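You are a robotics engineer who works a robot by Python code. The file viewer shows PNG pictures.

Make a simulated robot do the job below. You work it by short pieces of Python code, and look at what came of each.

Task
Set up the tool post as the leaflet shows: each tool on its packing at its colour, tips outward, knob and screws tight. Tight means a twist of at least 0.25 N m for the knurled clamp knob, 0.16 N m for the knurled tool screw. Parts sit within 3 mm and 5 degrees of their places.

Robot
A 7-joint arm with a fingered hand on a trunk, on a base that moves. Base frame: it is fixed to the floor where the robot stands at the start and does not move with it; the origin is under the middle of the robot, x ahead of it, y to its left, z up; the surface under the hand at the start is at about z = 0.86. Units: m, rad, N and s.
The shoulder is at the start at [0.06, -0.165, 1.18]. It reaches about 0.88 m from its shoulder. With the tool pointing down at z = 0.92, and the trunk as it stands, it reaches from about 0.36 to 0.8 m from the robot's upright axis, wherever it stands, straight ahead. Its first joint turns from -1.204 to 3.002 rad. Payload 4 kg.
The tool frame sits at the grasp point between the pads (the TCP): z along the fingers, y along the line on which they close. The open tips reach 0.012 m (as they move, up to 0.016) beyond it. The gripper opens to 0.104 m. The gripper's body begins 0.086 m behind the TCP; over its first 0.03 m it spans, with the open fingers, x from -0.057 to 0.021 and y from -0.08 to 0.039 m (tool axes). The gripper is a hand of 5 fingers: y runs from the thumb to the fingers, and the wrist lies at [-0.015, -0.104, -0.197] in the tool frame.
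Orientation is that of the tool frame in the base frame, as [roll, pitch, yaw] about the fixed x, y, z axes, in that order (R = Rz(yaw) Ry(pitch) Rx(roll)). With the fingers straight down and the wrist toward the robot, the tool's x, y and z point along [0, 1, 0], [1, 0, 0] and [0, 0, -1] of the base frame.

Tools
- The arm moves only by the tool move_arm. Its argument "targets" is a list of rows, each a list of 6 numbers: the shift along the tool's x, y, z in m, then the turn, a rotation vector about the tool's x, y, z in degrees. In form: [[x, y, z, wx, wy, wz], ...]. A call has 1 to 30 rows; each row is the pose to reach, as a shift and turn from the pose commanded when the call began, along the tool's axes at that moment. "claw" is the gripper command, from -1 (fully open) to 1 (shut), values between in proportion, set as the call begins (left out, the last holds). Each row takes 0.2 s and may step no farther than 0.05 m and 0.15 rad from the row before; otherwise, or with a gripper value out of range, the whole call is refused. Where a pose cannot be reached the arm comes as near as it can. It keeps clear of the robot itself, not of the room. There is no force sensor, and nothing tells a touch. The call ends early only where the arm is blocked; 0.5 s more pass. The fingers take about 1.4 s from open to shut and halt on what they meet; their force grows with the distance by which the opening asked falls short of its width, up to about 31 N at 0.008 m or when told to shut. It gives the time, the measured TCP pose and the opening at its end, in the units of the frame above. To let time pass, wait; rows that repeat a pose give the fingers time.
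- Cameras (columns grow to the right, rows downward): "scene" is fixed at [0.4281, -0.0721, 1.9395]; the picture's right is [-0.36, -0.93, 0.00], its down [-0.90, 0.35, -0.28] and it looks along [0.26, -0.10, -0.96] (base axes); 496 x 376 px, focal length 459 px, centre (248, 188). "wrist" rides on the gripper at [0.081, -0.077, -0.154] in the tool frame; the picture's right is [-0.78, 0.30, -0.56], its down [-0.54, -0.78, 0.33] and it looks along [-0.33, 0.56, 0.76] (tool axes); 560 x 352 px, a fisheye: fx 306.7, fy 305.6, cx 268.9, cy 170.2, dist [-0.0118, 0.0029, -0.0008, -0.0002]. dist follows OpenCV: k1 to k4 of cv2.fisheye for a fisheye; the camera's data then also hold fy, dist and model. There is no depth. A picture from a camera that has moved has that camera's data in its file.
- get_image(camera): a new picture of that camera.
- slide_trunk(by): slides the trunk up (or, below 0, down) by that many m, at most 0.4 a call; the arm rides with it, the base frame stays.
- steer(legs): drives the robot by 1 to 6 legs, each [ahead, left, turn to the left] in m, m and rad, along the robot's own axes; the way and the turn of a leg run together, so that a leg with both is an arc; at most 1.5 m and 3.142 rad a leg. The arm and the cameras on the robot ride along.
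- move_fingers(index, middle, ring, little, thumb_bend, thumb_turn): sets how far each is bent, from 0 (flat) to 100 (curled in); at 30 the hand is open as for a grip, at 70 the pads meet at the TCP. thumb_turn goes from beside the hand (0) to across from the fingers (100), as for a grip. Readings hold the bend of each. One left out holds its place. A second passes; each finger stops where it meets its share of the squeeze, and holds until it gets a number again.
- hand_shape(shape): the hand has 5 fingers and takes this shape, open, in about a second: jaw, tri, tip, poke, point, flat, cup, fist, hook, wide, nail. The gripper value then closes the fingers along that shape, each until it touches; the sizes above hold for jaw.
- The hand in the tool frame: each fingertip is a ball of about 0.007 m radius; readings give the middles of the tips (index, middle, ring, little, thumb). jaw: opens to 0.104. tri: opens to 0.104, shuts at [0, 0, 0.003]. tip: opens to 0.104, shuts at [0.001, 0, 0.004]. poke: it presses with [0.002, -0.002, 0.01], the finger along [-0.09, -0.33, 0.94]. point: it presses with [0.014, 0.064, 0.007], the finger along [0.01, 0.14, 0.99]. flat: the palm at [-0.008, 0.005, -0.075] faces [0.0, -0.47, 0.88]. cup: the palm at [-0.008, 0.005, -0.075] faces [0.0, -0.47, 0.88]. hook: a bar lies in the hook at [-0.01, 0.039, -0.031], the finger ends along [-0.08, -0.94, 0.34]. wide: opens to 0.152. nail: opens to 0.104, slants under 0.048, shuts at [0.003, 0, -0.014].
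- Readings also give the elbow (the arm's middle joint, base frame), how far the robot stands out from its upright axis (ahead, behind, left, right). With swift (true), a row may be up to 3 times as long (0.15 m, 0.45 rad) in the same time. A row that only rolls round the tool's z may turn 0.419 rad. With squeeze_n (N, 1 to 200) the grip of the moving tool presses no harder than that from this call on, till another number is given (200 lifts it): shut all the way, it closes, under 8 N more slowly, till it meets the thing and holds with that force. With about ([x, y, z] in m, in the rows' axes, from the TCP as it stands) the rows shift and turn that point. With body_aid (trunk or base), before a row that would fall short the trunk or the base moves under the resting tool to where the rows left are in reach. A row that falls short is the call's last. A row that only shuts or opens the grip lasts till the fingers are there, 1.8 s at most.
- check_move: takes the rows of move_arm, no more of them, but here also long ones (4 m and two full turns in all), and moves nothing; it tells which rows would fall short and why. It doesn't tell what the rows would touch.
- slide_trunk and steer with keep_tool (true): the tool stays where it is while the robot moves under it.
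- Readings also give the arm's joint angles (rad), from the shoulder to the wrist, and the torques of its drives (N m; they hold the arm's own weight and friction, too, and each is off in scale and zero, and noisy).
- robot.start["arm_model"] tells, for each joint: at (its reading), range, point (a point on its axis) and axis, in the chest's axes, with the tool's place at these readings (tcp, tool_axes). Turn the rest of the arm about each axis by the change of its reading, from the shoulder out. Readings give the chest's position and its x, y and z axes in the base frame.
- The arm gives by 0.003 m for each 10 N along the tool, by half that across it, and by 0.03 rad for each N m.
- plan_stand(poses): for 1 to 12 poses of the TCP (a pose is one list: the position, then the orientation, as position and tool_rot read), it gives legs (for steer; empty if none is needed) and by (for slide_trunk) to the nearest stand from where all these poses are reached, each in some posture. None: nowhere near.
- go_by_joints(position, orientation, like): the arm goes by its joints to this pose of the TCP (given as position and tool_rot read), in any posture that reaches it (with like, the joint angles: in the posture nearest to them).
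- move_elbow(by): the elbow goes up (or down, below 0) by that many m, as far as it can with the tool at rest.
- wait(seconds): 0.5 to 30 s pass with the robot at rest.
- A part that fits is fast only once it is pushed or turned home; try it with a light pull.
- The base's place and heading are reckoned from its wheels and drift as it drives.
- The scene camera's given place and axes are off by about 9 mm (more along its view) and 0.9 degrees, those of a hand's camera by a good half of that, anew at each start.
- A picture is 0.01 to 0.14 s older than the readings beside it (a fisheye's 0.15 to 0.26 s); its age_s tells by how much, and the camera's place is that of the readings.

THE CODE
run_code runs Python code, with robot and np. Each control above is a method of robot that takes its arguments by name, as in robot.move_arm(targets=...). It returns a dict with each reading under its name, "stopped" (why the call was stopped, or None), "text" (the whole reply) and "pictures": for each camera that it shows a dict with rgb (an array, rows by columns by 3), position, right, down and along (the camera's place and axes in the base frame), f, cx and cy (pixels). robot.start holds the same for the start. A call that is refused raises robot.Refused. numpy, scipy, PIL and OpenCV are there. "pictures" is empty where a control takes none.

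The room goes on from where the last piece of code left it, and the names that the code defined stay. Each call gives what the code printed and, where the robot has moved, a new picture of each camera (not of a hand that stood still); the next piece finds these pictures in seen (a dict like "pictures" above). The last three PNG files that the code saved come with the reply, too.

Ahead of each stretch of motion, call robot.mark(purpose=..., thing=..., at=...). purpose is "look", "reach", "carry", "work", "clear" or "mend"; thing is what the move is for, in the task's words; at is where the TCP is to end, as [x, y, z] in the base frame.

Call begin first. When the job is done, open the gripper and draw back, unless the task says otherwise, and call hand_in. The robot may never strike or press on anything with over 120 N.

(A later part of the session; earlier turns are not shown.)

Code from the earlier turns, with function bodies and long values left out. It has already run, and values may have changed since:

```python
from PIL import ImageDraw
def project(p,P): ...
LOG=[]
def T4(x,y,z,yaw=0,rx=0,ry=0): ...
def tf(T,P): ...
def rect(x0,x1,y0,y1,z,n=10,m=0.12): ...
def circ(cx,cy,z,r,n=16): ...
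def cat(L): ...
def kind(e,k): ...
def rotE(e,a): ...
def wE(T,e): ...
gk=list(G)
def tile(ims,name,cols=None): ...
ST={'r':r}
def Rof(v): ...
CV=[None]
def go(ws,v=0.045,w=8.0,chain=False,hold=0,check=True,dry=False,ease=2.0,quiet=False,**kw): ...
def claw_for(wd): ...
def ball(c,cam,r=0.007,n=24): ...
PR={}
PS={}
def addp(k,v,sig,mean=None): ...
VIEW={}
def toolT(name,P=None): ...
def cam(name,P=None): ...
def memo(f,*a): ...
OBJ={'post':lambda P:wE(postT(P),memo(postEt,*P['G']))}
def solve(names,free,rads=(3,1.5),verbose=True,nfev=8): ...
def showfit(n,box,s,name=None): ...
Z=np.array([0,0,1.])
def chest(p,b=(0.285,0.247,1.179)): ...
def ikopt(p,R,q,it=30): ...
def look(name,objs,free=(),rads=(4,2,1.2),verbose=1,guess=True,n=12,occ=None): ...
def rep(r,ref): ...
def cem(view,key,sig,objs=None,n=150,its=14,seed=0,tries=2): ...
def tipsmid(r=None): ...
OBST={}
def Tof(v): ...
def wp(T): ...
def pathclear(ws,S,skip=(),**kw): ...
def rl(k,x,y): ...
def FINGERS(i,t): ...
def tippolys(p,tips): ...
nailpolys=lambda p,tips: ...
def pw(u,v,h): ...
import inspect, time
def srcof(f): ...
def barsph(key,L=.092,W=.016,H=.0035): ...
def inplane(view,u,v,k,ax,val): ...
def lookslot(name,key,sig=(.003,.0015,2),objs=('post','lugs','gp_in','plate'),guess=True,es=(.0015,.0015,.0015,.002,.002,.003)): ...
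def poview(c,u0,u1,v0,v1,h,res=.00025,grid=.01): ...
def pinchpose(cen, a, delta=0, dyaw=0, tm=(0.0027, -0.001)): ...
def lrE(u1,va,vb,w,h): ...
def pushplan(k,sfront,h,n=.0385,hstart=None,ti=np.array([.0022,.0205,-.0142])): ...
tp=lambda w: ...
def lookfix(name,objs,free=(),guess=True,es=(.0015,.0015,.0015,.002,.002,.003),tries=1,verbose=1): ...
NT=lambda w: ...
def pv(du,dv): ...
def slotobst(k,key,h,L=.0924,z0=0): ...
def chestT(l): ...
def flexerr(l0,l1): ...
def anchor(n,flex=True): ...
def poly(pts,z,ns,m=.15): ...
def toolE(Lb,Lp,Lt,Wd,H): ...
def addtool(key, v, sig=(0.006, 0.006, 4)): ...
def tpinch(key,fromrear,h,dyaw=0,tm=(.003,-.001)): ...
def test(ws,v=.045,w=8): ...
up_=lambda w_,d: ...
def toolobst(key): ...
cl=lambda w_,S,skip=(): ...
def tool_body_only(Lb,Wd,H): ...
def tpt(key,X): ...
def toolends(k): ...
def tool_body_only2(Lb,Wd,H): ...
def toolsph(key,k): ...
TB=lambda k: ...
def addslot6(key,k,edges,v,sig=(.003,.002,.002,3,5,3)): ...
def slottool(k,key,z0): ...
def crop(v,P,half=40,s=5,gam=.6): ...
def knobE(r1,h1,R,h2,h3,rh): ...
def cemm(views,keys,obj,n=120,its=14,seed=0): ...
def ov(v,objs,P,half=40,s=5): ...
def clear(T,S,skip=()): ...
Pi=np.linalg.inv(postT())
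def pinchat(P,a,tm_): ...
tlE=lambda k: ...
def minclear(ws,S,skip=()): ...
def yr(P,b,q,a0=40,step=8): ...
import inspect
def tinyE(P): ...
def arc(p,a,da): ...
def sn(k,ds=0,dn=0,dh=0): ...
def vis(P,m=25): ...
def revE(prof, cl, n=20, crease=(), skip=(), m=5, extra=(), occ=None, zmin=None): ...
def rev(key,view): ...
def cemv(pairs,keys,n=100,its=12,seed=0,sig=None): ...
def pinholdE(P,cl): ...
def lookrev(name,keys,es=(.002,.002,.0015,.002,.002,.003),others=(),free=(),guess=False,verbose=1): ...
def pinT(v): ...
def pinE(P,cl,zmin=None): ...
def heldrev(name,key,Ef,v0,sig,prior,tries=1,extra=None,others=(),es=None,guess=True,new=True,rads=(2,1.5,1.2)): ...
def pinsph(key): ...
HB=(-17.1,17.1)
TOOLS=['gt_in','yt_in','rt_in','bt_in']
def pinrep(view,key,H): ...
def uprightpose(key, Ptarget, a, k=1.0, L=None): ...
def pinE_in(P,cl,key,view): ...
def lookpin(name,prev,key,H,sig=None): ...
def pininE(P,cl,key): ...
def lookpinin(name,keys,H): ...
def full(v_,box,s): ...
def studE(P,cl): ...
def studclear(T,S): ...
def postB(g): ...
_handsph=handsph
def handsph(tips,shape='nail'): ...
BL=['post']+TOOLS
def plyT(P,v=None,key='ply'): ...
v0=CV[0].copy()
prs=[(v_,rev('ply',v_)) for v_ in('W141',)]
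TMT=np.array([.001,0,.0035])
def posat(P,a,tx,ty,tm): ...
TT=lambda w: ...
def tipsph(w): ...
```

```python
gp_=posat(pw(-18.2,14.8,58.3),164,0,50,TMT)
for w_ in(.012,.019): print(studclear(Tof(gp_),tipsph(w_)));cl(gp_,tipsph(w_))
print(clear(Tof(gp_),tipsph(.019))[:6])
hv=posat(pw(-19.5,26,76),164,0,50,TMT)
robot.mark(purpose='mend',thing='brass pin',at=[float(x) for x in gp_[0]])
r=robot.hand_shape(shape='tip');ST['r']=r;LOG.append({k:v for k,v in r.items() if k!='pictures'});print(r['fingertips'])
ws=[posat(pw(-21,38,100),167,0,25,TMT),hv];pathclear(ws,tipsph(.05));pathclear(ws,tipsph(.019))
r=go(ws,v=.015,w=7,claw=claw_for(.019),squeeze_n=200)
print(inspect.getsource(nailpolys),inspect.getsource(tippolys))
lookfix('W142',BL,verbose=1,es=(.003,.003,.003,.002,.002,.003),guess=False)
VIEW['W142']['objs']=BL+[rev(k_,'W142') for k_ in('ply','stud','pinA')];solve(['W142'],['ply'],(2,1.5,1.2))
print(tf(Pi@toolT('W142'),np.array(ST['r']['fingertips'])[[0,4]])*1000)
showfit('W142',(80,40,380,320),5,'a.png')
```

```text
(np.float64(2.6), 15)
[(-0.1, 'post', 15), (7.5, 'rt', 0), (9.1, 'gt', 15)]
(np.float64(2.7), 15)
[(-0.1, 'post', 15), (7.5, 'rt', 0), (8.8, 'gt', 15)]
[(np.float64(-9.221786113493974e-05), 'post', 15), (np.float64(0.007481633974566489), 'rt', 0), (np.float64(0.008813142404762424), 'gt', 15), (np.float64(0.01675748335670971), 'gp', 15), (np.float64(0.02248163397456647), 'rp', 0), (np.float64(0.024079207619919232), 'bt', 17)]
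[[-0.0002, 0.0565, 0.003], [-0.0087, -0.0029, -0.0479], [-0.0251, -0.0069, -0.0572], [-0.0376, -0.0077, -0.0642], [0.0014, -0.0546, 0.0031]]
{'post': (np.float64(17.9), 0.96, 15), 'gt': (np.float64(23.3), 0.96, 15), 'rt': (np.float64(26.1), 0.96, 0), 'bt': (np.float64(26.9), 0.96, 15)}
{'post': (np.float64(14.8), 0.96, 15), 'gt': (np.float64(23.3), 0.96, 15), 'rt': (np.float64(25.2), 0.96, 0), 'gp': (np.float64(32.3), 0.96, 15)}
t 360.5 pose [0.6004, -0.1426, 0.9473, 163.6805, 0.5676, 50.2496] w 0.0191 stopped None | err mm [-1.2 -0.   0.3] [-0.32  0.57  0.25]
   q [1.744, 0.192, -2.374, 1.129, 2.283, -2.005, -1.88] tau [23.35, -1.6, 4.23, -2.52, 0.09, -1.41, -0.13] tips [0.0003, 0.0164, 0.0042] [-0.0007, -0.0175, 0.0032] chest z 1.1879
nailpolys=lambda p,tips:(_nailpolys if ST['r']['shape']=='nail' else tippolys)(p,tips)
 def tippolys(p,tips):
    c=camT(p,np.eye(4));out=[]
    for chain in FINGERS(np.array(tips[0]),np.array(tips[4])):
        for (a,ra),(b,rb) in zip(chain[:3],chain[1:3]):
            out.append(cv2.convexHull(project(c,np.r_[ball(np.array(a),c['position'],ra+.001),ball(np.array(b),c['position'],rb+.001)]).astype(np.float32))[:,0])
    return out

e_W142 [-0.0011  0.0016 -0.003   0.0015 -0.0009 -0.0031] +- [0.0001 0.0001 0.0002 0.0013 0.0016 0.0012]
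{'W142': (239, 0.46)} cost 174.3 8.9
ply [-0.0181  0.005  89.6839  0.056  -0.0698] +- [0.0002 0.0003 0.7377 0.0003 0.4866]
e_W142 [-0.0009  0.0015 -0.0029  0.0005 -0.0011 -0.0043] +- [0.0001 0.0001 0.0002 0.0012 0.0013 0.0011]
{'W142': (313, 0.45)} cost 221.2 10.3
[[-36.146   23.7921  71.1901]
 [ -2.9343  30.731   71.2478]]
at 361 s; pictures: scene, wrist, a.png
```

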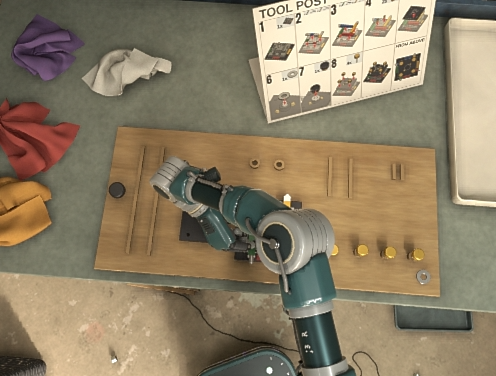

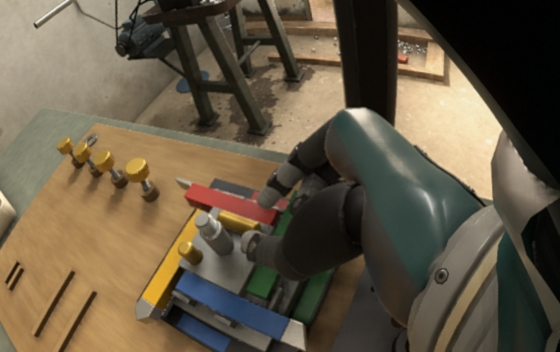

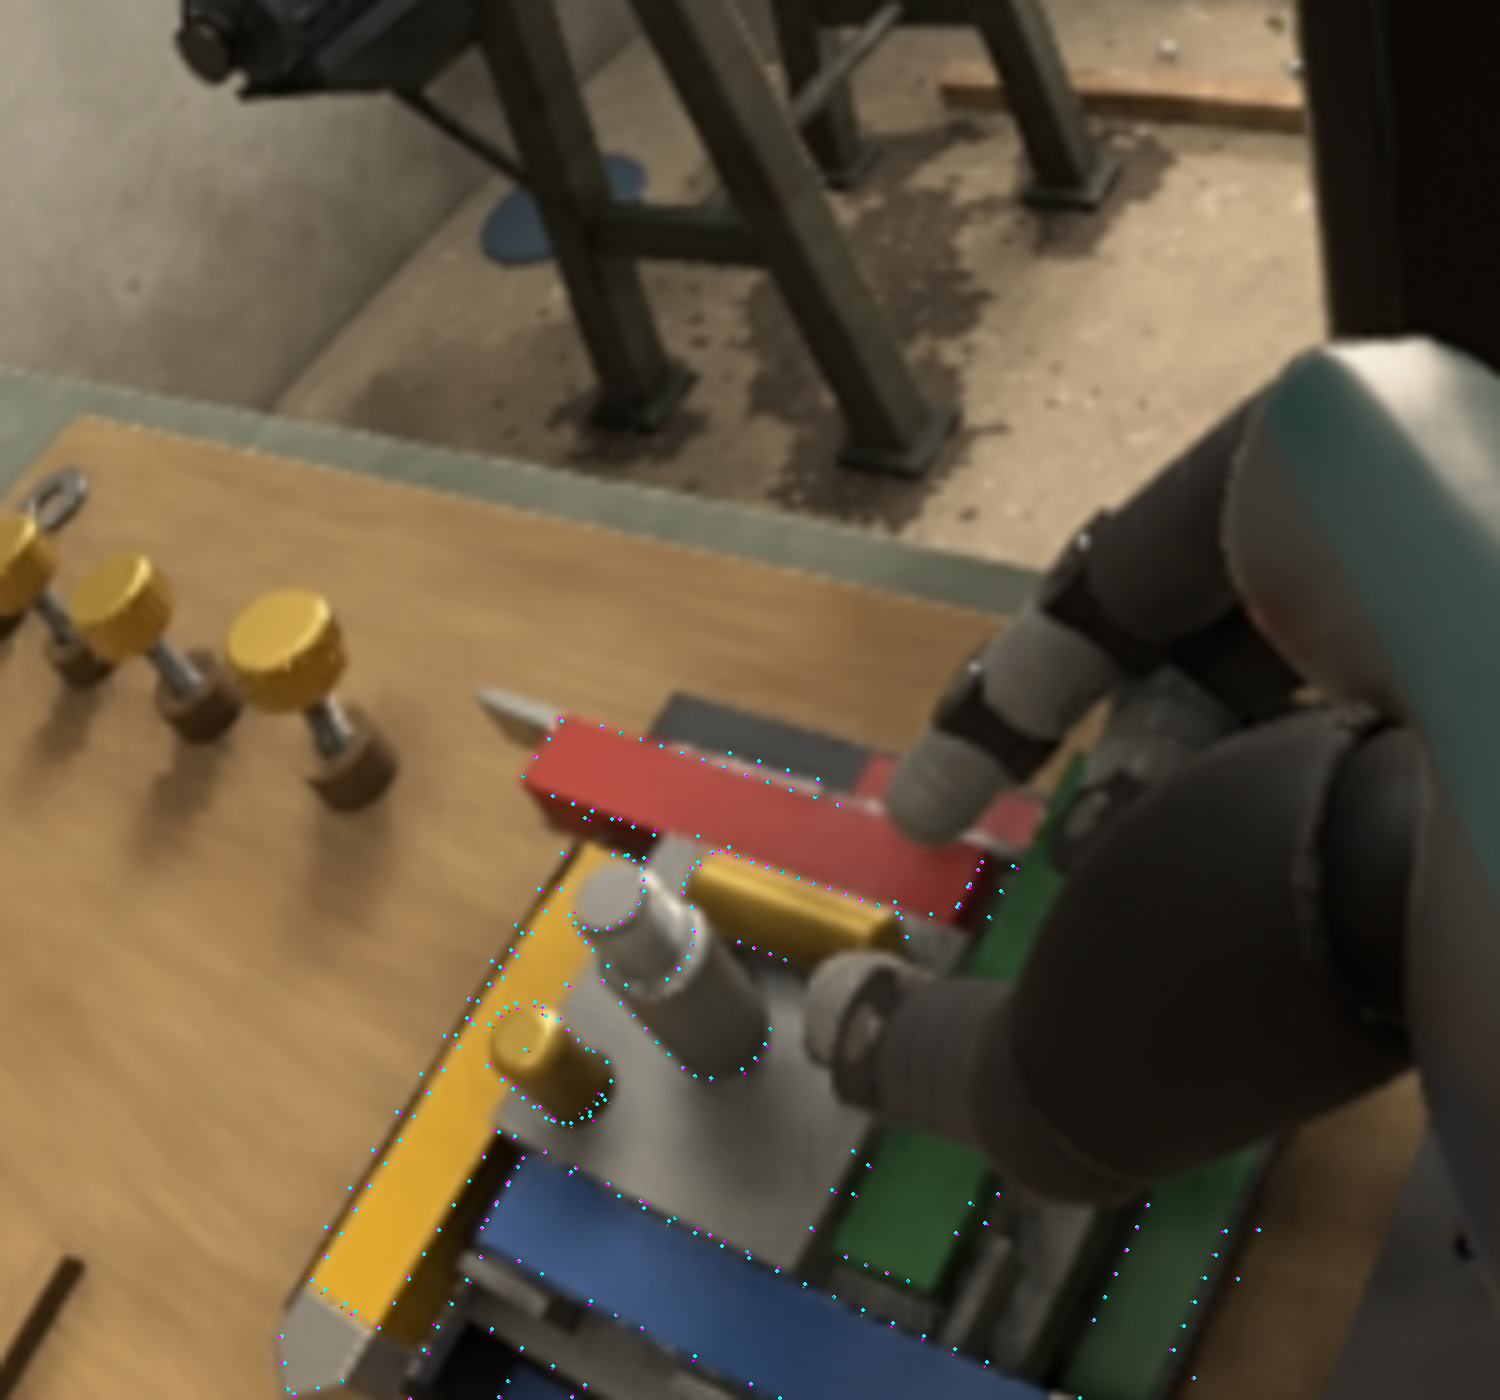

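```python
import copy
PRbak=copy.deepcopy(PR)
def postE2(*g):
    g=dict(zip(gk,g));L=[kind(rect(-g['b'],g['b'],-g['b'],g['b'],g['bz'],14),1),kind(rect(-g['p'],g['p'],-g['p'],g['p'],g['pz'],14),1)]
    for a in(0,90,180,270): L.append(rotE(kind(rect(g['m0'],g['m1'],-g['mw'],g['mw'],g['bz']+.0003,(3,7,3,7),.25),0),a))
    L.append(kind(rect(-g['c'],g['c'],-g['c'],g['c'],g['cz'],10,.06),0))
    return cat(L)
OBJ['post2']=lambda P:wE(T4(*P['post'][:2],P['zb'][0],P['post'][2]),memo(postE2,*P['G']))
for k_,sg in(('hA',1),('hB',-1)): OBJ[k_]=(lambda sg:lambda P:wE(T4(*P['post'][:2],P['zb'][0],P['post'][2]),kind(circ(sg*P['G'][7],-sg*P['G'][7],P['G'][10],P['G'][8],12),0)))(sg)
def toolocc(): return [slottool(k_,k_+'t_in',z_) for k_,z_ in(('g',.009),('r',.003),('y',.005),('b',.0072))]
def packocc(): return [slotobst(k_,k_+'p_in',z_) for k_,z_ in(('g',.009),('r',.003),('y',.005),('b',.0072))]
def shrink(O,d=.0004): return [(T,[(b[0]+d,b[1]-d,b[2]+d,b[3]-d,b[4],b[5]-d) for b in B]) for T,B in O]
BV=dict(W104='gry',W105='gry',W90='gr',W113='gry',W116='gry',W121='gryb',W122='gryb',W123='gryb',W125='gryb',W127='gryb',W130='gryb',W133='gryb',W135='gryb',W137='gryb',W138='gryb',W139='gryb',W141='gryb',W142='gryb')
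oldV={v_:dict(VIEW[v_]) for v_ in BV}
for v_,ks in BV.items():
    n_=int(v_[1:]);ob=['post2']+[k_+'t_in' for k_ in ks]+[rev('stud',v_)]+(['hA'] if n_<124 else [])+(['hB'] if n_<138 else [])+(['plate'] if n_ in(113,121,122,123,125,127,130,133,135,137) else [])+([rev('pinA',v_)] if n_>134 else [])
    occ=[o for o,k_ in zip(shrink(toolocc()),'gryb') if k_ in ks]+shrink(packocc())
    VIEW[v_].update(objs=ob,M={},extra=[],occ=occ)
    PS['e_'+v_]=(np.zeros(6),np.array([.0015]*3+[.002]*3))
PS['X']=(PR['X'].copy(),np.array([.001,.001,.001,.003,.003,.003]));PS['SG']=(PR['SG'].copy(),np.array([.0003,.001,.0003,.001,.0002]))
PS['G']=(PR['G'].copy(),np.full(11,.001));PS['post']=(PR['post'].copy(),np.array([.001,.001,.2]))
for k_ in 'gryb': PS[k_+'t_in']=(PR[k_+'t_in'].copy(),np.array([.001,.001,1]))
PR['e_W137'][:]=PR['e_W136'];cem('W137','e_W137',(.002,.002,.0015,.002,.002,.003),['post']+TOOLS,n=50,its=9,tries=1)
t0=time.time()
solve(list(BV),['G','SG','X','drB','plate','PG','pinA','TG','gth','bth','yth','rth']+TOOLS,(2,1.3,1.0),verbose=2,nfev=5);print(time.time()-t0)
showfit('W142',(80,120,340,350),6,'a.png')
```

```text
G [0.0748 0.0119 0.0556 0.0272 0.0592 0.0724 0.0242 0.0171 0.0062 0.0281 0.0498] +- [0.0001 0.0001 0.0001 0.0001 0.0001 0.0001 0.0001 0.     0.     0.0001 0.0001]
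SG [0.0078 0.0764 0.0055 0.0913 0.0016] +- [0.     0.0002 0.     0.0001 0.0001]
X [ 0.002   0.0047 -0.0097  0.0033  0.0052  0.003 ] +- [0.0004 0.0004 0.0005 0.0008 0.0007 0.0009]
drB [-0.0005 -0.0007  0.0029] +- [0.0007 0.0006 0.0012]
plate [  0.6872  -0.0467 -25.365 ] +- [0.0002 0.0002 0.0762]
PG [0.0561 0.0118 0.0144 0.0257 0.008  0.0171 0.0057 0.0365 0.0422 0.0038] +- [0.0001 0.0001 0.0001 0.0001 0.0001 0.0001 0.0001 0.0001 0.0001 0.    ]
pinA [ 0.0175 -0.0172  0.0185] +- [0.0001 0.0001 0.0002]
TG [0.0883 0.01   0.008  0.0158] +- [0.0002 0.0001 0.0002 0.    ]
gth [0.0094] +- [0.0001]
bth [0.0115] +- [0.0001]
yth [0.0134] +- [0.0001]
rth [0.0155] +- [0.0001]
gt_in [0.0237 0.0365 1.5132] +- [0.0001 0.0001 0.0756]
yt_in [ 0.0234  0.0368 -0.5314] +- [0.0001 0.0001 0.0454]
rt_in [ 0.0233  0.0368 -0.0425] +- [0.0001 0.0001 0.0652]
bt_in [0.0244 0.0367 0.2447] +- [0.0001 0.0001 0.0598]
e_W104 [-0.0013  0.0004 -0.0003 -0.0002  0.0016  0.0011] +- [0.0004 0.0004 0.0004 0.0012 0.001  0.0012]
e_W105 [-0.0008 -0.0009  0.0005 -0.0006  0.0016 -0.0007] +- [0.0004 0.0004 0.0004 0.0012 0.001  0.0012]
e_W90 [-0.0009 -0.     -0.0001 -0.0024 -0.0003  0.0027] +- [0.0004 0.0004 0.0004 0.0013 0.0012 0.0013]
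e_W113 [-0.0008 -0.0002  0.0016  0.0012 -0.0025  0.003 ] +- [0.0005 0.0005 0.0004 0.0012 0.0009 0.0008]
e_W116 [ 0.0005 -0.0001 -0.0017  0.0016  0.0018  0.0006] +- [0.0005 0.0005 0.0004 0.0011 0.0009 0.0009]
e_W121 [-0.0007 -0.0001  0.      0.0002 -0.0008  0.002 ] +- [0.0005 0.0005 0.0004 0.0012 0.0009 0.0009]
e_W122 [-0.0004  0.     -0.0011 -0.0001 -0.0005  0.0003] +- [0.0005 0.0005 0.0004 0.001  0.0011 0.0008]
e_W123 [ 0.0023 -0.0008  0.0002 -0.0004 -0.0011  0.001 ] +- [0.0005 0.0005 0.0004 0.001  0.0014 0.0009]
e_W125 [-0.0002  0.0009  0.0004 -0.0009  0.002  -0.0013] +- [0.0006 0.0006 0.0004 0.0008 0.0011 0.0008]
e_W127 [ 0.0016  0.0004 -0.0007 -0.0014  0.0013 -0.0006] +- [0.0006 0.0006 0.0004 0.0008 0.0011 0.0008]
e_W130 [-0.0001  0.0004 -0.002  -0.0024  0.0013 -0.0011] +- [0.0006 0.0006 0.0004 0.0008 0.0011 0.0008]
e_W133 [-0.     -0.0003 -0.0014 -0.0001  0.0007 -0.0019] +- [0.0006 0.0006 0.0004 0.0008 0.0011 0.0008]
e_W135 [ 0.0006 -0.0002 -0.0007  0.0032 -0.0011  0.0052] +- [0.0005 0.0005 0.0004 0.0009 0.0012 0.0008]
e_W137 [-0.001  -0.0003  0.0009 -0.0002 -0.0004  0.0004] +- [0.0005 0.0005 0.0004 0.0009 0.0011 0.0008]
e_W138 [-0.0007  0.      0.0005  0.002  -0.002   0.0009] +- [0.0006 0.0006 0.0004 0.0011 0.0011 0.0009]
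e_W139 [-0.0001 -0.      0.0017  0.0017  0.0003 -0.0011] +- [0.0006 0.0006 0.0004 0.0011 0.0011 0.0009]
e_W141 [-0.0003 -0.0017 -0.0003  0.0012  0.0017 -0.0065] +- [0.0005 0.0005 0.0004 0.0011 0.001  0.001 ]
e_W142 [-0.0007  0.002  -0.0008 -0.0021 -0.0049 -0.004 ] +- [0.0005 0.0005 0.0004 0.0013 0.0012 0.0011]
{'W104': (307, 0.18), 'W105': (284, 0.14), 'W90': (235, 0.28), 'W113': (296, 0.18), 'W116': (300, 0.19), 'W121': (366, 0.14), 'W122': (311, 0.1), 'W123': (242, 0.1), 'W125': (378, 0.15), 'W127': (379, 0.16), 'W130': (345, 0.18), 'W133': (355, 0.18), 'W135': (292, 0.11), 'W137': (370, 0.11), 'W138': (351, 0.19), 'W139': (335, 0.19), 'W141': (346, 0.28), 'W142': (297, 0.22)} cost 1417.0 102.1
32.20281195640564
at 361 s; pictures: a.png
```

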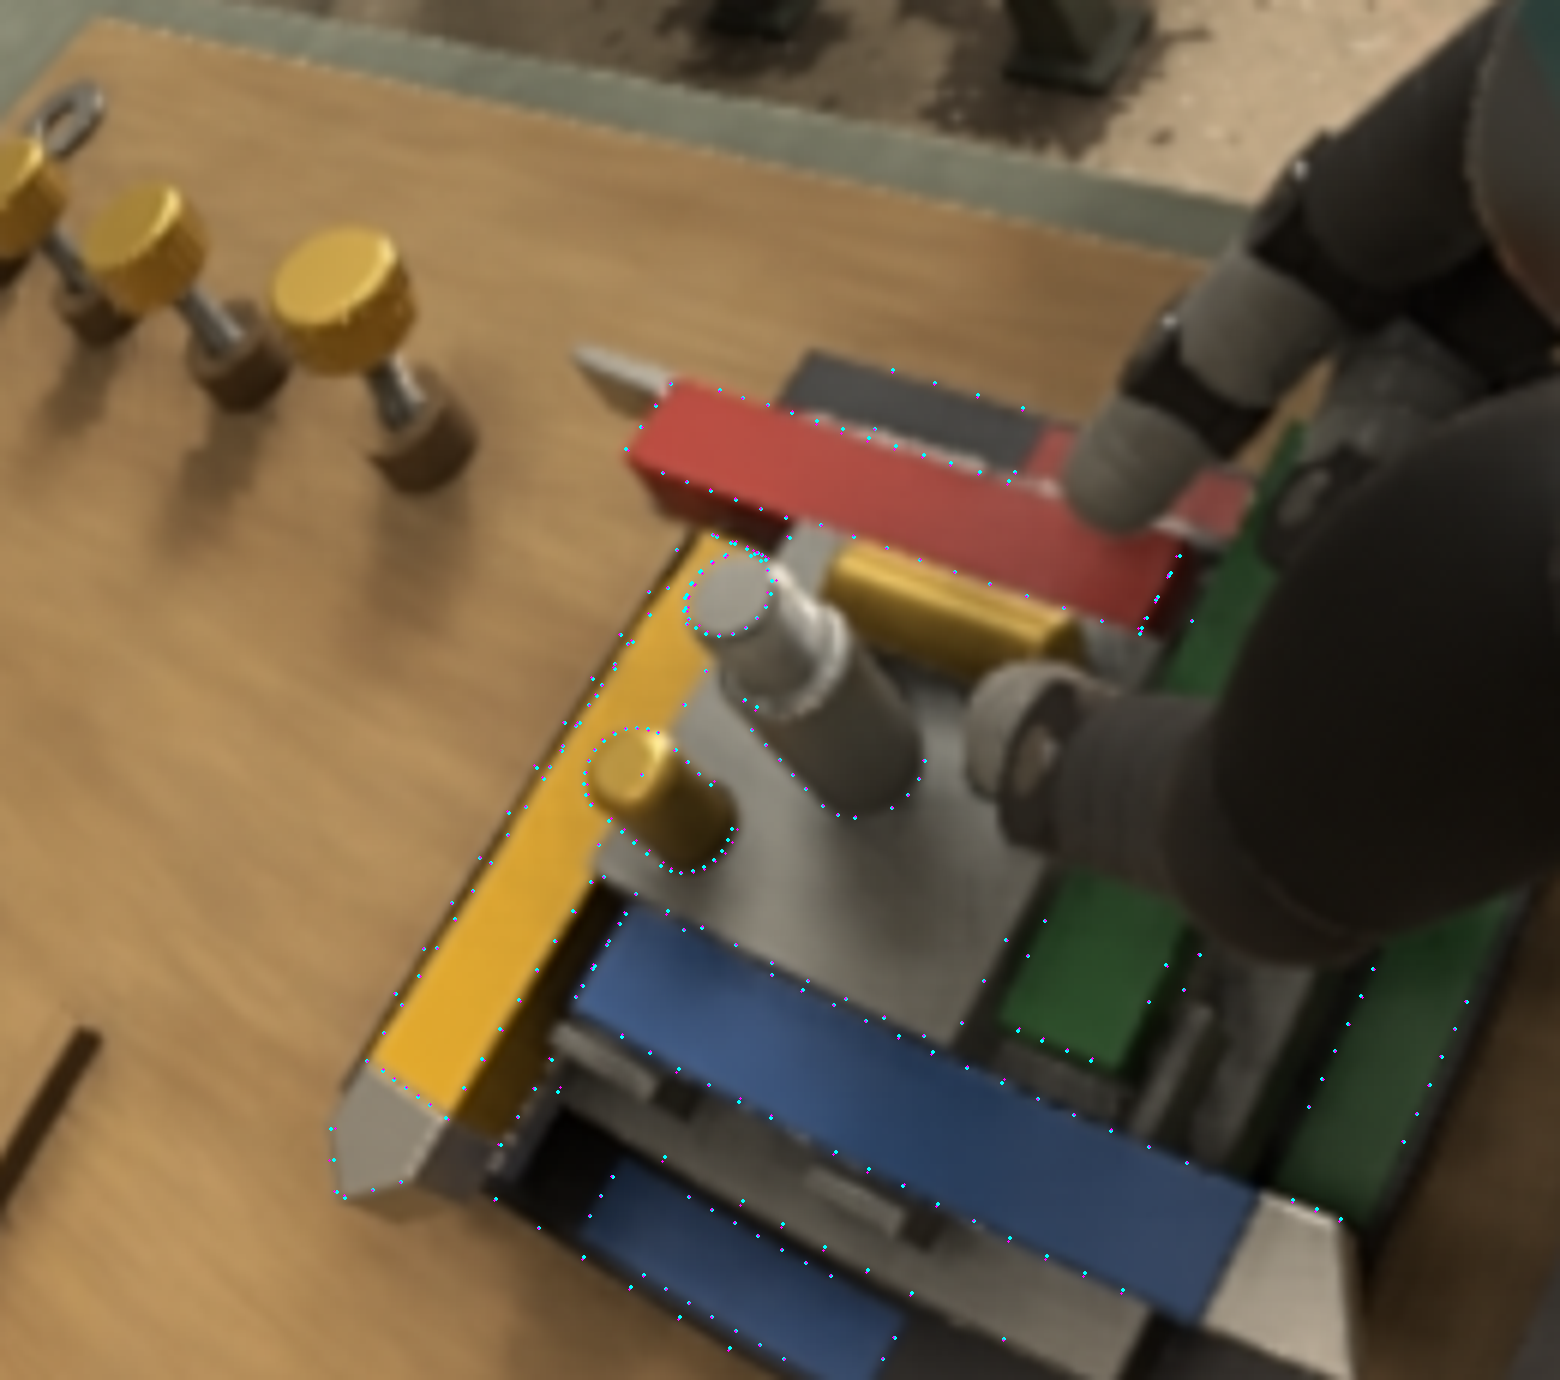

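```python
for k_,z_ in(('g',.009),('r',.003),('y',.005),('b',.0072)): OBST[k_+'t']=slottool(k_,k_+'t_in',z_)
POCC=shrink(toolocc())+shrink(packocc())
def fixpost(name,more=(),revs=('stud','pinA'),free=(),es=(.002,.002,.0015,.002,.002,.003),guess=True,new=True,verbose=1,base=None):
    if new: look(name,[],guess=guess)
    ob=(['post2']+TOOLS if base is None else list(base))+list(more);VIEW[name]['occ']=POCC
    if es is not None: cem(name,'e_'+name,es,ob,n=50,its=9,tries=1)
    VIEW[name].update(objs=ob+[rev(k_,name) for k_ in revs],M={});solve([name],list(free),(2,1.4,1.1),verbose=verbose)
def tipsP(v_): return (tf(Pi@toolT(v_),np.array(VIEW[v_]['p']['r']['fingertips'])[[0,4]])*1000).round(1)
for v_ in('W141','W142'): VIEW[v_]['objs'].append(rev('ply',v_))
solve(['W141','W142'],['ply'],(1.5,1.1));print(tipsP('W142'))
anchor('W142');ref=ST['r'];tm_=tipsmid()
cen=tf(Pi@plyT(PR),[0,0,-.006])*1000;print(cen)
gp_=posat(pw(cen[0]+.3,cen[1],58.6),164,0,48,tm_)
test([gp_])
r=go([posat(pw(cen[0]-.2,cen[1]+5,63),164,0,48.5,tm_),gp_],v=[.006,.003],w=2);rep(r,ref)
fixpost('W143',revs=('stud','pinA','ply'),free=['ply']);print(tipsP('W143'))
tile([ov('W143',['ply@W143','stud@W143'],pw(-12,10,58),50,8),crop('W143',pw(-12,10,58),50,8,.6)],'a.png')
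```

```text
ply [-0.0187  0.0043 89.6045  0.0561  0.1429] +- [0.0001 0.0001 0.5487 0.0002 0.4736]
e_W141 [-0.0003 -0.0017 -0.0004  0.0015  0.0018 -0.0066] +- [0.0001 0.0001 0.0001 0.001  0.0009 0.0009]
e_W142 [-0.0007  0.0019 -0.0008 -0.0024 -0.0049 -0.0041] +- [0.0001 0.0001 0.0002 0.0011 0.0011 0.001 ]
{'W141': (383, 0.29), 'W142': (326, 0.22)} cost 259.9 27.7
[[-35.9  24.8  73.3]
 [ -2.6  31.7  73.3]]
[-18.6662  15.1495  56.1066]
3 every row is in reach
fingertips at the last pose, as now bent (base frame): [[0.578, -0.154, 0.93], [0.61, -0.117, 0.957], [0.617, -0.102, 0.95], [0.621, -0.09, 0.947], [0.61, -0.162, 0.93]]
t 362.0 pose [0.595, -0.1528, 0.9343, 163.9033, 0.0256, 47.9566] w 0.0194 stopped None | err mm [-2.3  0.6  3.6] [-0.1   0.03 -0.04]
   q [1.709, 0.255, -2.311, 1.166, 2.222, -1.991, -1.873] tau [21.07, -0.6, 4.0, -1.12, 0.08, -0.59, -0.24] tips [0.0003, 0.0164, 0.0042] [0.0011, -0.0173, 0.0024] chest z 1.1875
z 0.9343 cmd 0.9307 F [1.9 1.  5.6] tips [0.0003, 0.0164, 0.0042] [0.0011, -0.0173, 0.0024] w 0.0194
ply [-0.019   0.0041 90.4919  0.056   0.0443] +- [0.0002 0.0002 0.7321 0.0003 0.4812]
e_W143 [ 0.0005  0.0017  0.0003 -0.0013  0.0008 -0.0004] +- [0.0001 0.0001 0.0002 0.0011 0.001  0.001 ]
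{'W143': (300, 0.27)} cost 119.2 2.3
[[-36.9  14.3  60.4]
 [ -3.7  20.6  62.2]]
at 362 s; pictures: scene, wrist, a.png
```

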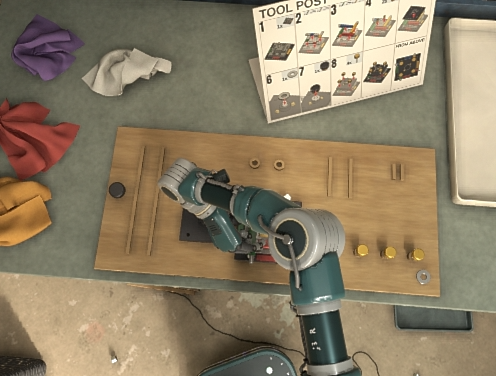

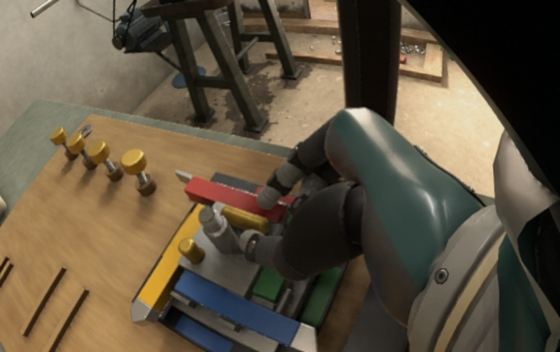

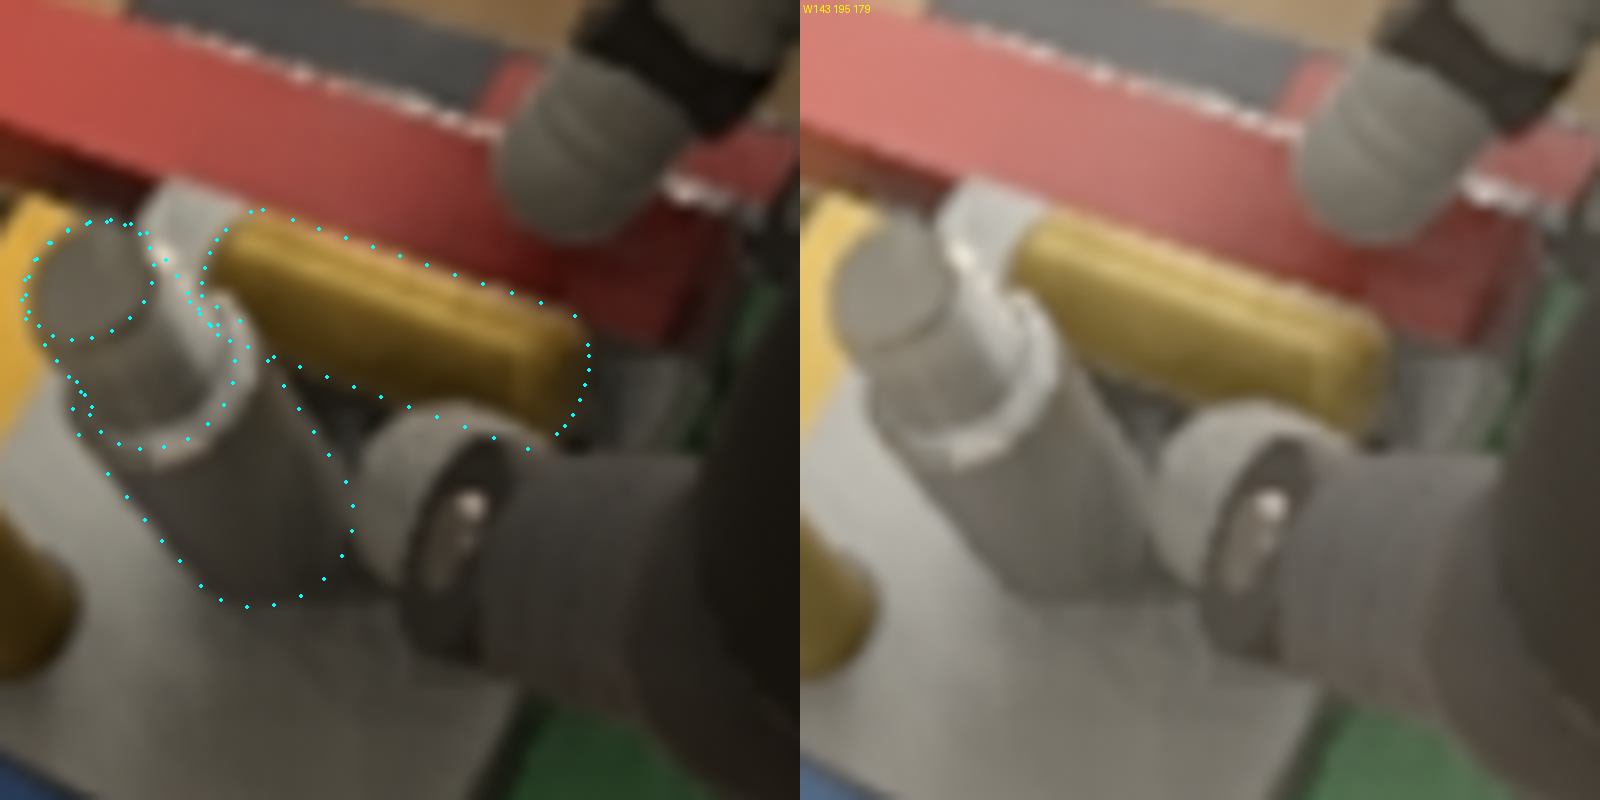

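```python
tm_=np.array([.0002,-.0005,.0036])
g1=posat(pw(-18.8,15.6,61.8),160,0,48,tm_)
test([g1,posat(pw(-18.8,36,61.8),157,0,48,tm_),posat(pw(-18.8,33,57),155,0,48,tm_)])
r=go([up_(g1,.001),g1],v=.003,w=2);rep(r,ref)
fixpost('W144',revs=('stud','pinA','ply'),free=['ply']);print(tipsP('W144'))
tile([ov('W144',['ply@W144','stud@W144'],pw(-12,10,58),50,8),crop('W144',pw(-12,10,58),50,8,.6)],'a.png')
```

```text
4 every row is in reach
fingertips at the last pose, as now bent (base frame): [[0.587, -0.133, 0.927], [0.624, -0.102, 0.955], [0.634, -0.088, 0.948], [0.64, -0.077, 0.945], [0.617, -0.147, 0.928]]
t 363.5 pose [0.5977, -0.1544, 0.934, 160.2318, -0.3717, 47.8997] w 0.018 stopped None | err mm [ 0.3 -1.7  0.4] [ 0.23 -0.37 -0.1 ]
   q [1.693, 0.264, -2.3, 1.115, 2.255, -2.009, -1.854] tau [22.03, -1.02, 4.1, -2.04, 0.14, -0.87, -0.28] tips [0.0003, 0.0164, 0.0042] [0.0004, -0.0179, 0.003] chest z 1.1875
z 0.934 cmd 0.9336 F [0.7 0.2 3.5] tips [0.0003, 0.0164, 0.0042] [0.0004, -0.0179, 0.003] w 0.018
ply [-0.0187  0.0039 89.3314  0.056  -0.0007] +- [0.0002 0.0002 0.7935 0.0003 0.4915]
e_W144 [ 0.0008 -0.0001 -0.0011  0.0004  0.001  -0.0011] +- [0.0001 0.0001 0.0002 0.0011 0.0011 0.001 ]
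{'W144': (272, 0.22)} cost 101.5 1.5
[[-34.8  14.4  61.1]
 [ -0.8  18.5  61.8]]
at 363 s; pictures: scene, wrist, a.png
```

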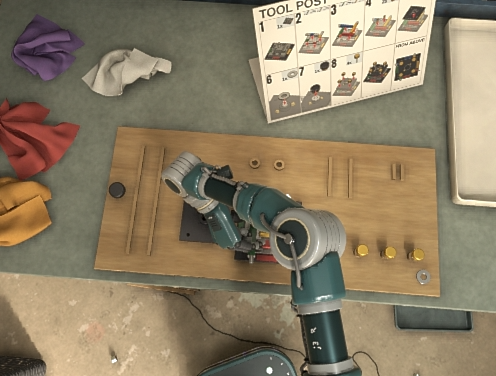

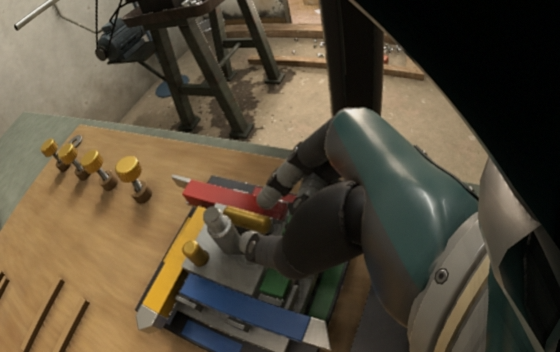

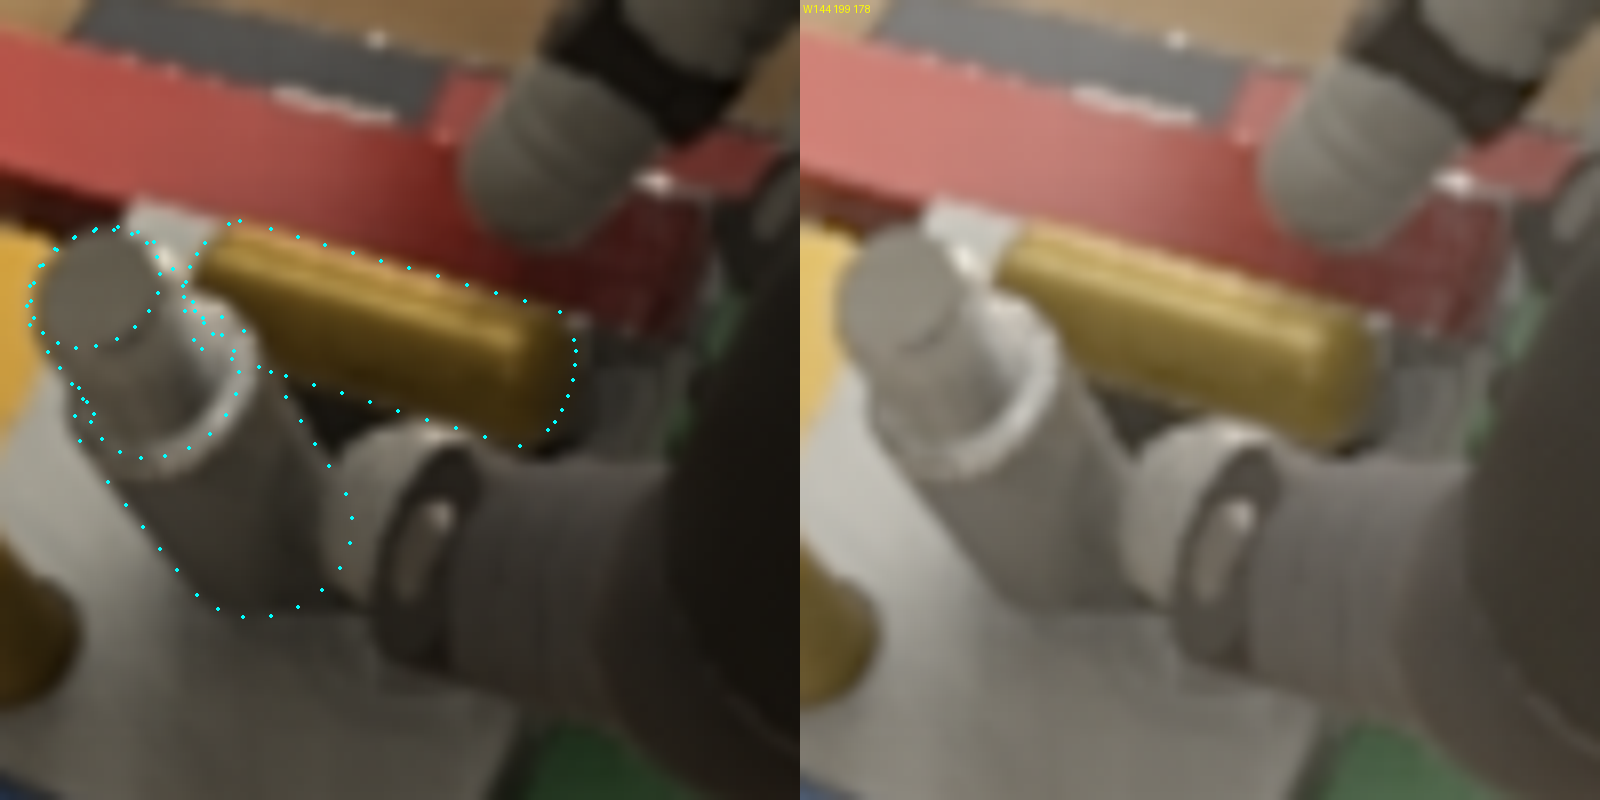

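```python
v0=CV[0].copy()
r=go([(v0[:3]+pv(-.8,-1.2),*v0[3:])],hold=3,claw=1,squeeze_n=4);rep(r,ref)
addp('ply',PR['ply'].copy(),[.002,.002,4,.0003,.5])
fixpost('W145');cemv([('W145',rev('ply','W145'))],['ply'],n=60,its=9);PS['ply']=(PR['ply'].copy(),PS['ply'][1]);VIEW['W145']['objs'].append('ply@W145');solve(['W145'],['ply'],(1.5,1.1));print(tipsP('W145'))
tile([ov('W145',['ply@W145'],pw(-12,10,58),50,8),crop('W145',pw(-12,10,58),50,8,.6)],'a.png')
```

```text
t 365.1 pose [0.5986, -0.1536, 0.9352, 160.0634, 0.416, 47.728] w 0.0 stopped None | err mm [ 2.5 -0.2  1.6] [ 0.06  0.42 -0.27]
   q [1.7, 0.267, -2.299, 1.127, 2.248, -2.0, -1.847] tau [19.3, -0.37, 3.14, -0.85, 0.33, -0.69, -0.22] tips [0.0012, 0.0082, 0.0048] [-0.0005, -0.0126, 0.0038] chest z 1.1875
z 0.9352 cmd 0.9336 F [5.2 1.9 7.1] tips [0.0012, 0.0082, 0.0048] [-0.0005, -0.0126, 0.0038] w 0.0
e_W145 [ 0.0005  0.0015 -0.0006  0.0011  0.0004  0.0003] +- [0.0001 0.0001 0.0002 0.0011 0.001  0.001 ]
{'W145': (246, 0.23)} cost 95.9 1.6
ply [-0.0187  0.0016 90.8282  0.056   0.0141] +- [0.0003 0.0007 1.9827 0.0003 0.499 ]
e_W145 [ 0.0005  0.0015 -0.0006  0.0013  0.0004  0.0001] +- [0.0001 0.0001 0.0002 0.0011 0.001  0.001 ]
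{'W145': (253, 0.22)} cost 96.4 2.7
[[-25.4  14.3  61.6]
 [ -4.9  18.2  61.1]]
at 365 s; pictures: scene, wrist, a.png
```

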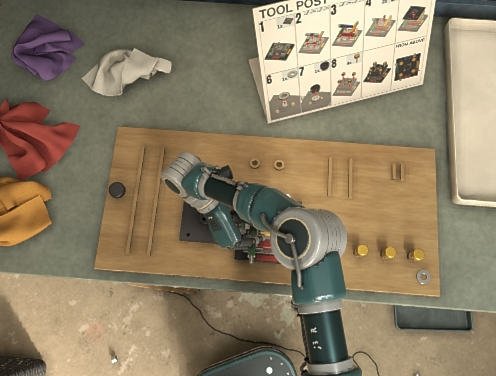

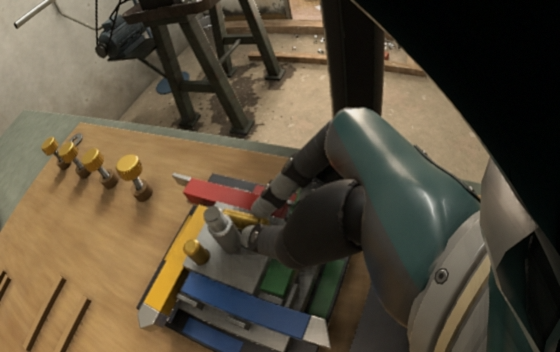

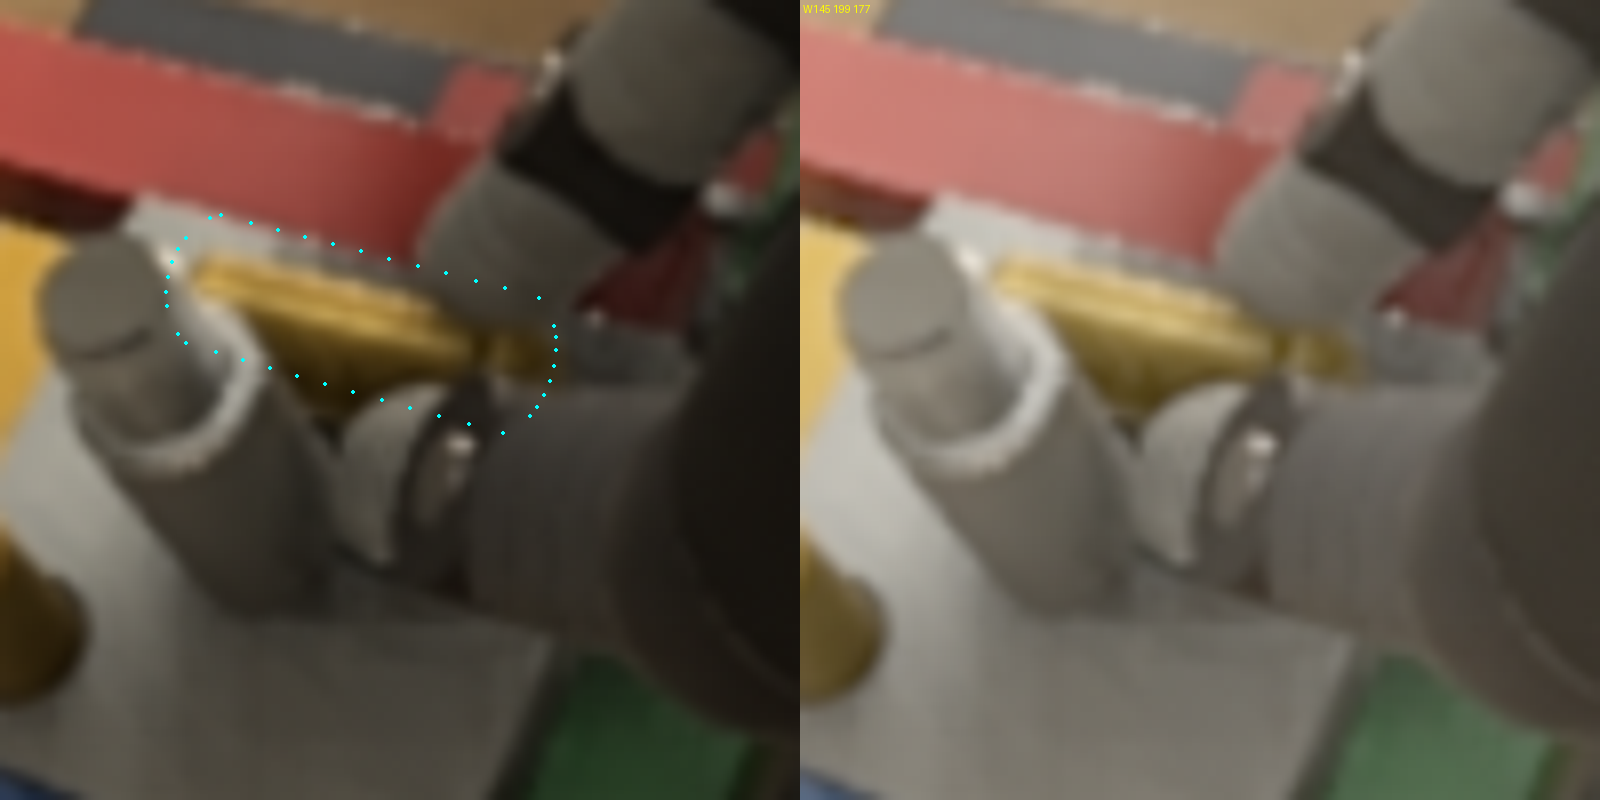

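```python
v0=CV[0].copy()
ws=[(v0[:3]+pv(1,3)+Z*.0012,*v0[3:]),(v0[:3]+pv(1,19)+Z*.0012,157,v0[4],v0[5])]
r=go(ws,v=.004,w=2);rep(r,ref)
addp('ply',[-.017,.022,90,.056,0],[.003,.004,5,.001,3])
fixpost('W146');print(cemv([('W146',rev('ply','W146'))],['ply'],n=100,its=11));PS['ply']=(PR['ply'].copy(),PS['ply'][1]);VIEW['W146']['objs'].append('ply@W146');solve(['W146'],['ply'],(1.5,1.1));print(tipsP('W146'))
tile([ov('W146',['ply@W146'],pw(-12,22,58),50,8),crop('W146',pw(-12,22,58),50,8,.6)],'a.png')
```

```text
t 367.0 pose [0.604, -0.1368, 0.9346, 157.065, -0.5851, 48.2442] w 0.0 stopped None | err mm [-1.1 -0.1 -0.2] [ 0.07 -0.59  0.24]
   q [1.684, 0.197, -2.351, 1.021, 2.339, -2.012, -1.855] tau [24.69, -1.22, 4.23, -1.85, 0.19, -1.23, -0.14] tips [0.0012, 0.0051, 0.0039] [0.0008, -0.0064, 0.0031] chest z 1.1889
z 0.9346 cmd 0.9348 F [ 0.2 -0.4  0.4] tips [0.0012, 0.0051, 0.0039] [0.0008, -0.0064, 0.0031] w 0.0
e_W146 [ 0.0001  0.001  -0.0005 -0.001  -0.0001 -0.001 ] +- [0.0001 0.0001 0.0002 0.0011 0.001  0.0009]
{'W146': (272, 0.21)} cost 87.5 1.0
(np.float64(8.9), array([-0.0135,  0.0133, 91.9061,  0.0562,  0.2075]))
ply [-0.0131  0.0117 92.6408  0.0563  0.2313] +- [0.0005 0.0009 1.787  0.0009 2.8578]
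e_W146 [ 0.0001  0.001  -0.0005 -0.001  -0.0001 -0.001 ] +- [0.0001 0.0001 0.0002 0.0011 0.001  0.0009]
{'W146': (285, 0.21)} cost 89.6 1.3
[[-24.2  32.4  60.9]
 [-12.7  33.8  61. ]]
at 367 s; pictures: scene, wrist, a.png
```

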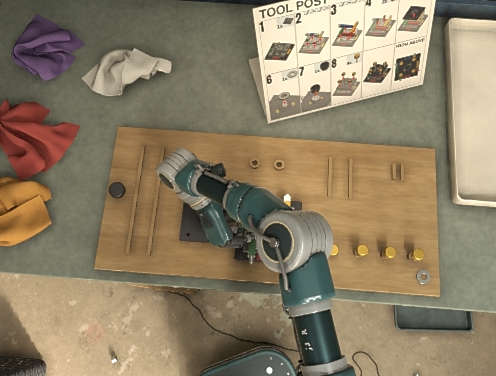

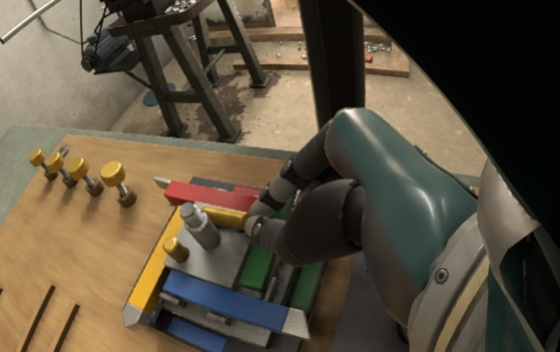

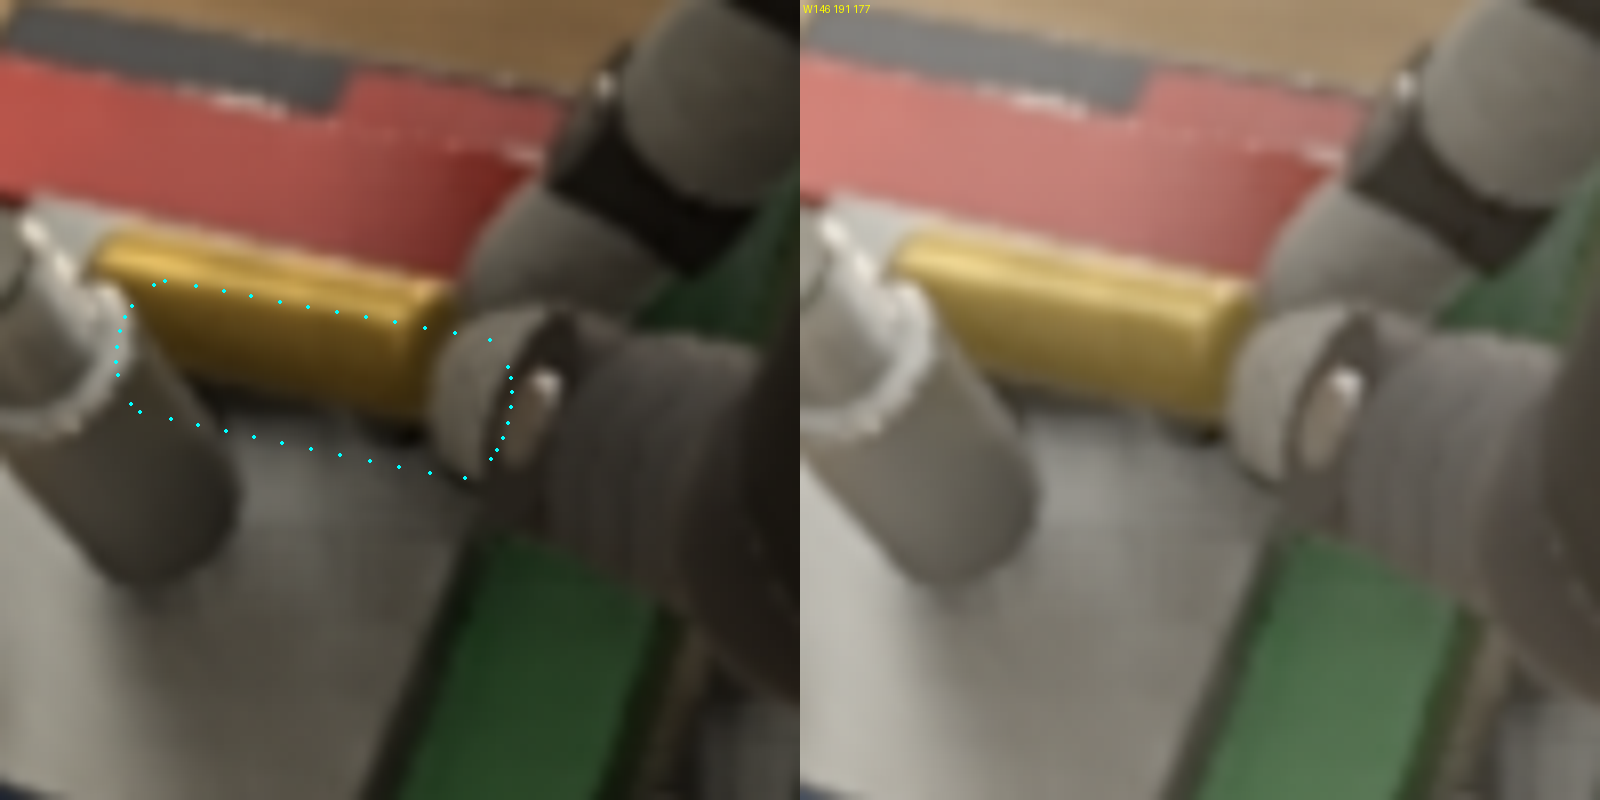

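```python
addp('ply',[-.018,.007,90,.056,0],[.001,.002,2,.0003,1])
print(cemv([('W146','ply@W146')],['ply'],n=100,its=11));PS['ply']=(PR['ply'].copy(),PS['ply'][1]);solve(['W146'],['ply'],(1.5,1.1))
print(tf(Pi@plyT(PR),[[0,0,0],[0,0,-.034]])*1000)
# where the fingertips really are in the picture
def tipov(v_,P,half=45,s=9):
    c=cam(v_);im=crop(v_,P,half,s,.6);uv=project(c,P);u0,v0_=int(uv[0]-half),int(uv[1]-half);d_=ImageDraw.Draw(im)
    for t_ in tf(toolT(v_),np.array(VIEW[v_]['p']['r']['fingertips'])):
        for q_ in project(c,ball(t_,c['position'],.007)): x_,y_=(q_[0]-u0)*s,(q_[1]-v0_)*s;d_.ellipse([x_-1.5,y_-1.5,x_+1.5,y_+1.5],fill='red')
    return im
tile([ov('W146',['ply@W146'],pw(-12,22,58),45,9),tipov('W144',pw(-16,16,58))],'a.png')
```

```text
(np.float64(15.9), array([-0.0182,  0.0044, 89.6406,  0.0561,  0.0984]))
ply [-0.0182  0.005  89.4046  0.0561  0.083 ] +- [0.0002 0.0004 0.8325 0.0003 0.9706]
e_W146 [ 0.0001  0.001  -0.0005 -0.001  -0.0002 -0.001 ] +- [0.0001 0.0001 0.0002 0.0011 0.001  0.0009]
{'W146': (292, 0.21)} cost 96.6 1.1
[[-18.0121  21.8914  56.0441]
 [-18.3654 -12.1067  56.0934]]
at 367 s; pictures: a.png
```

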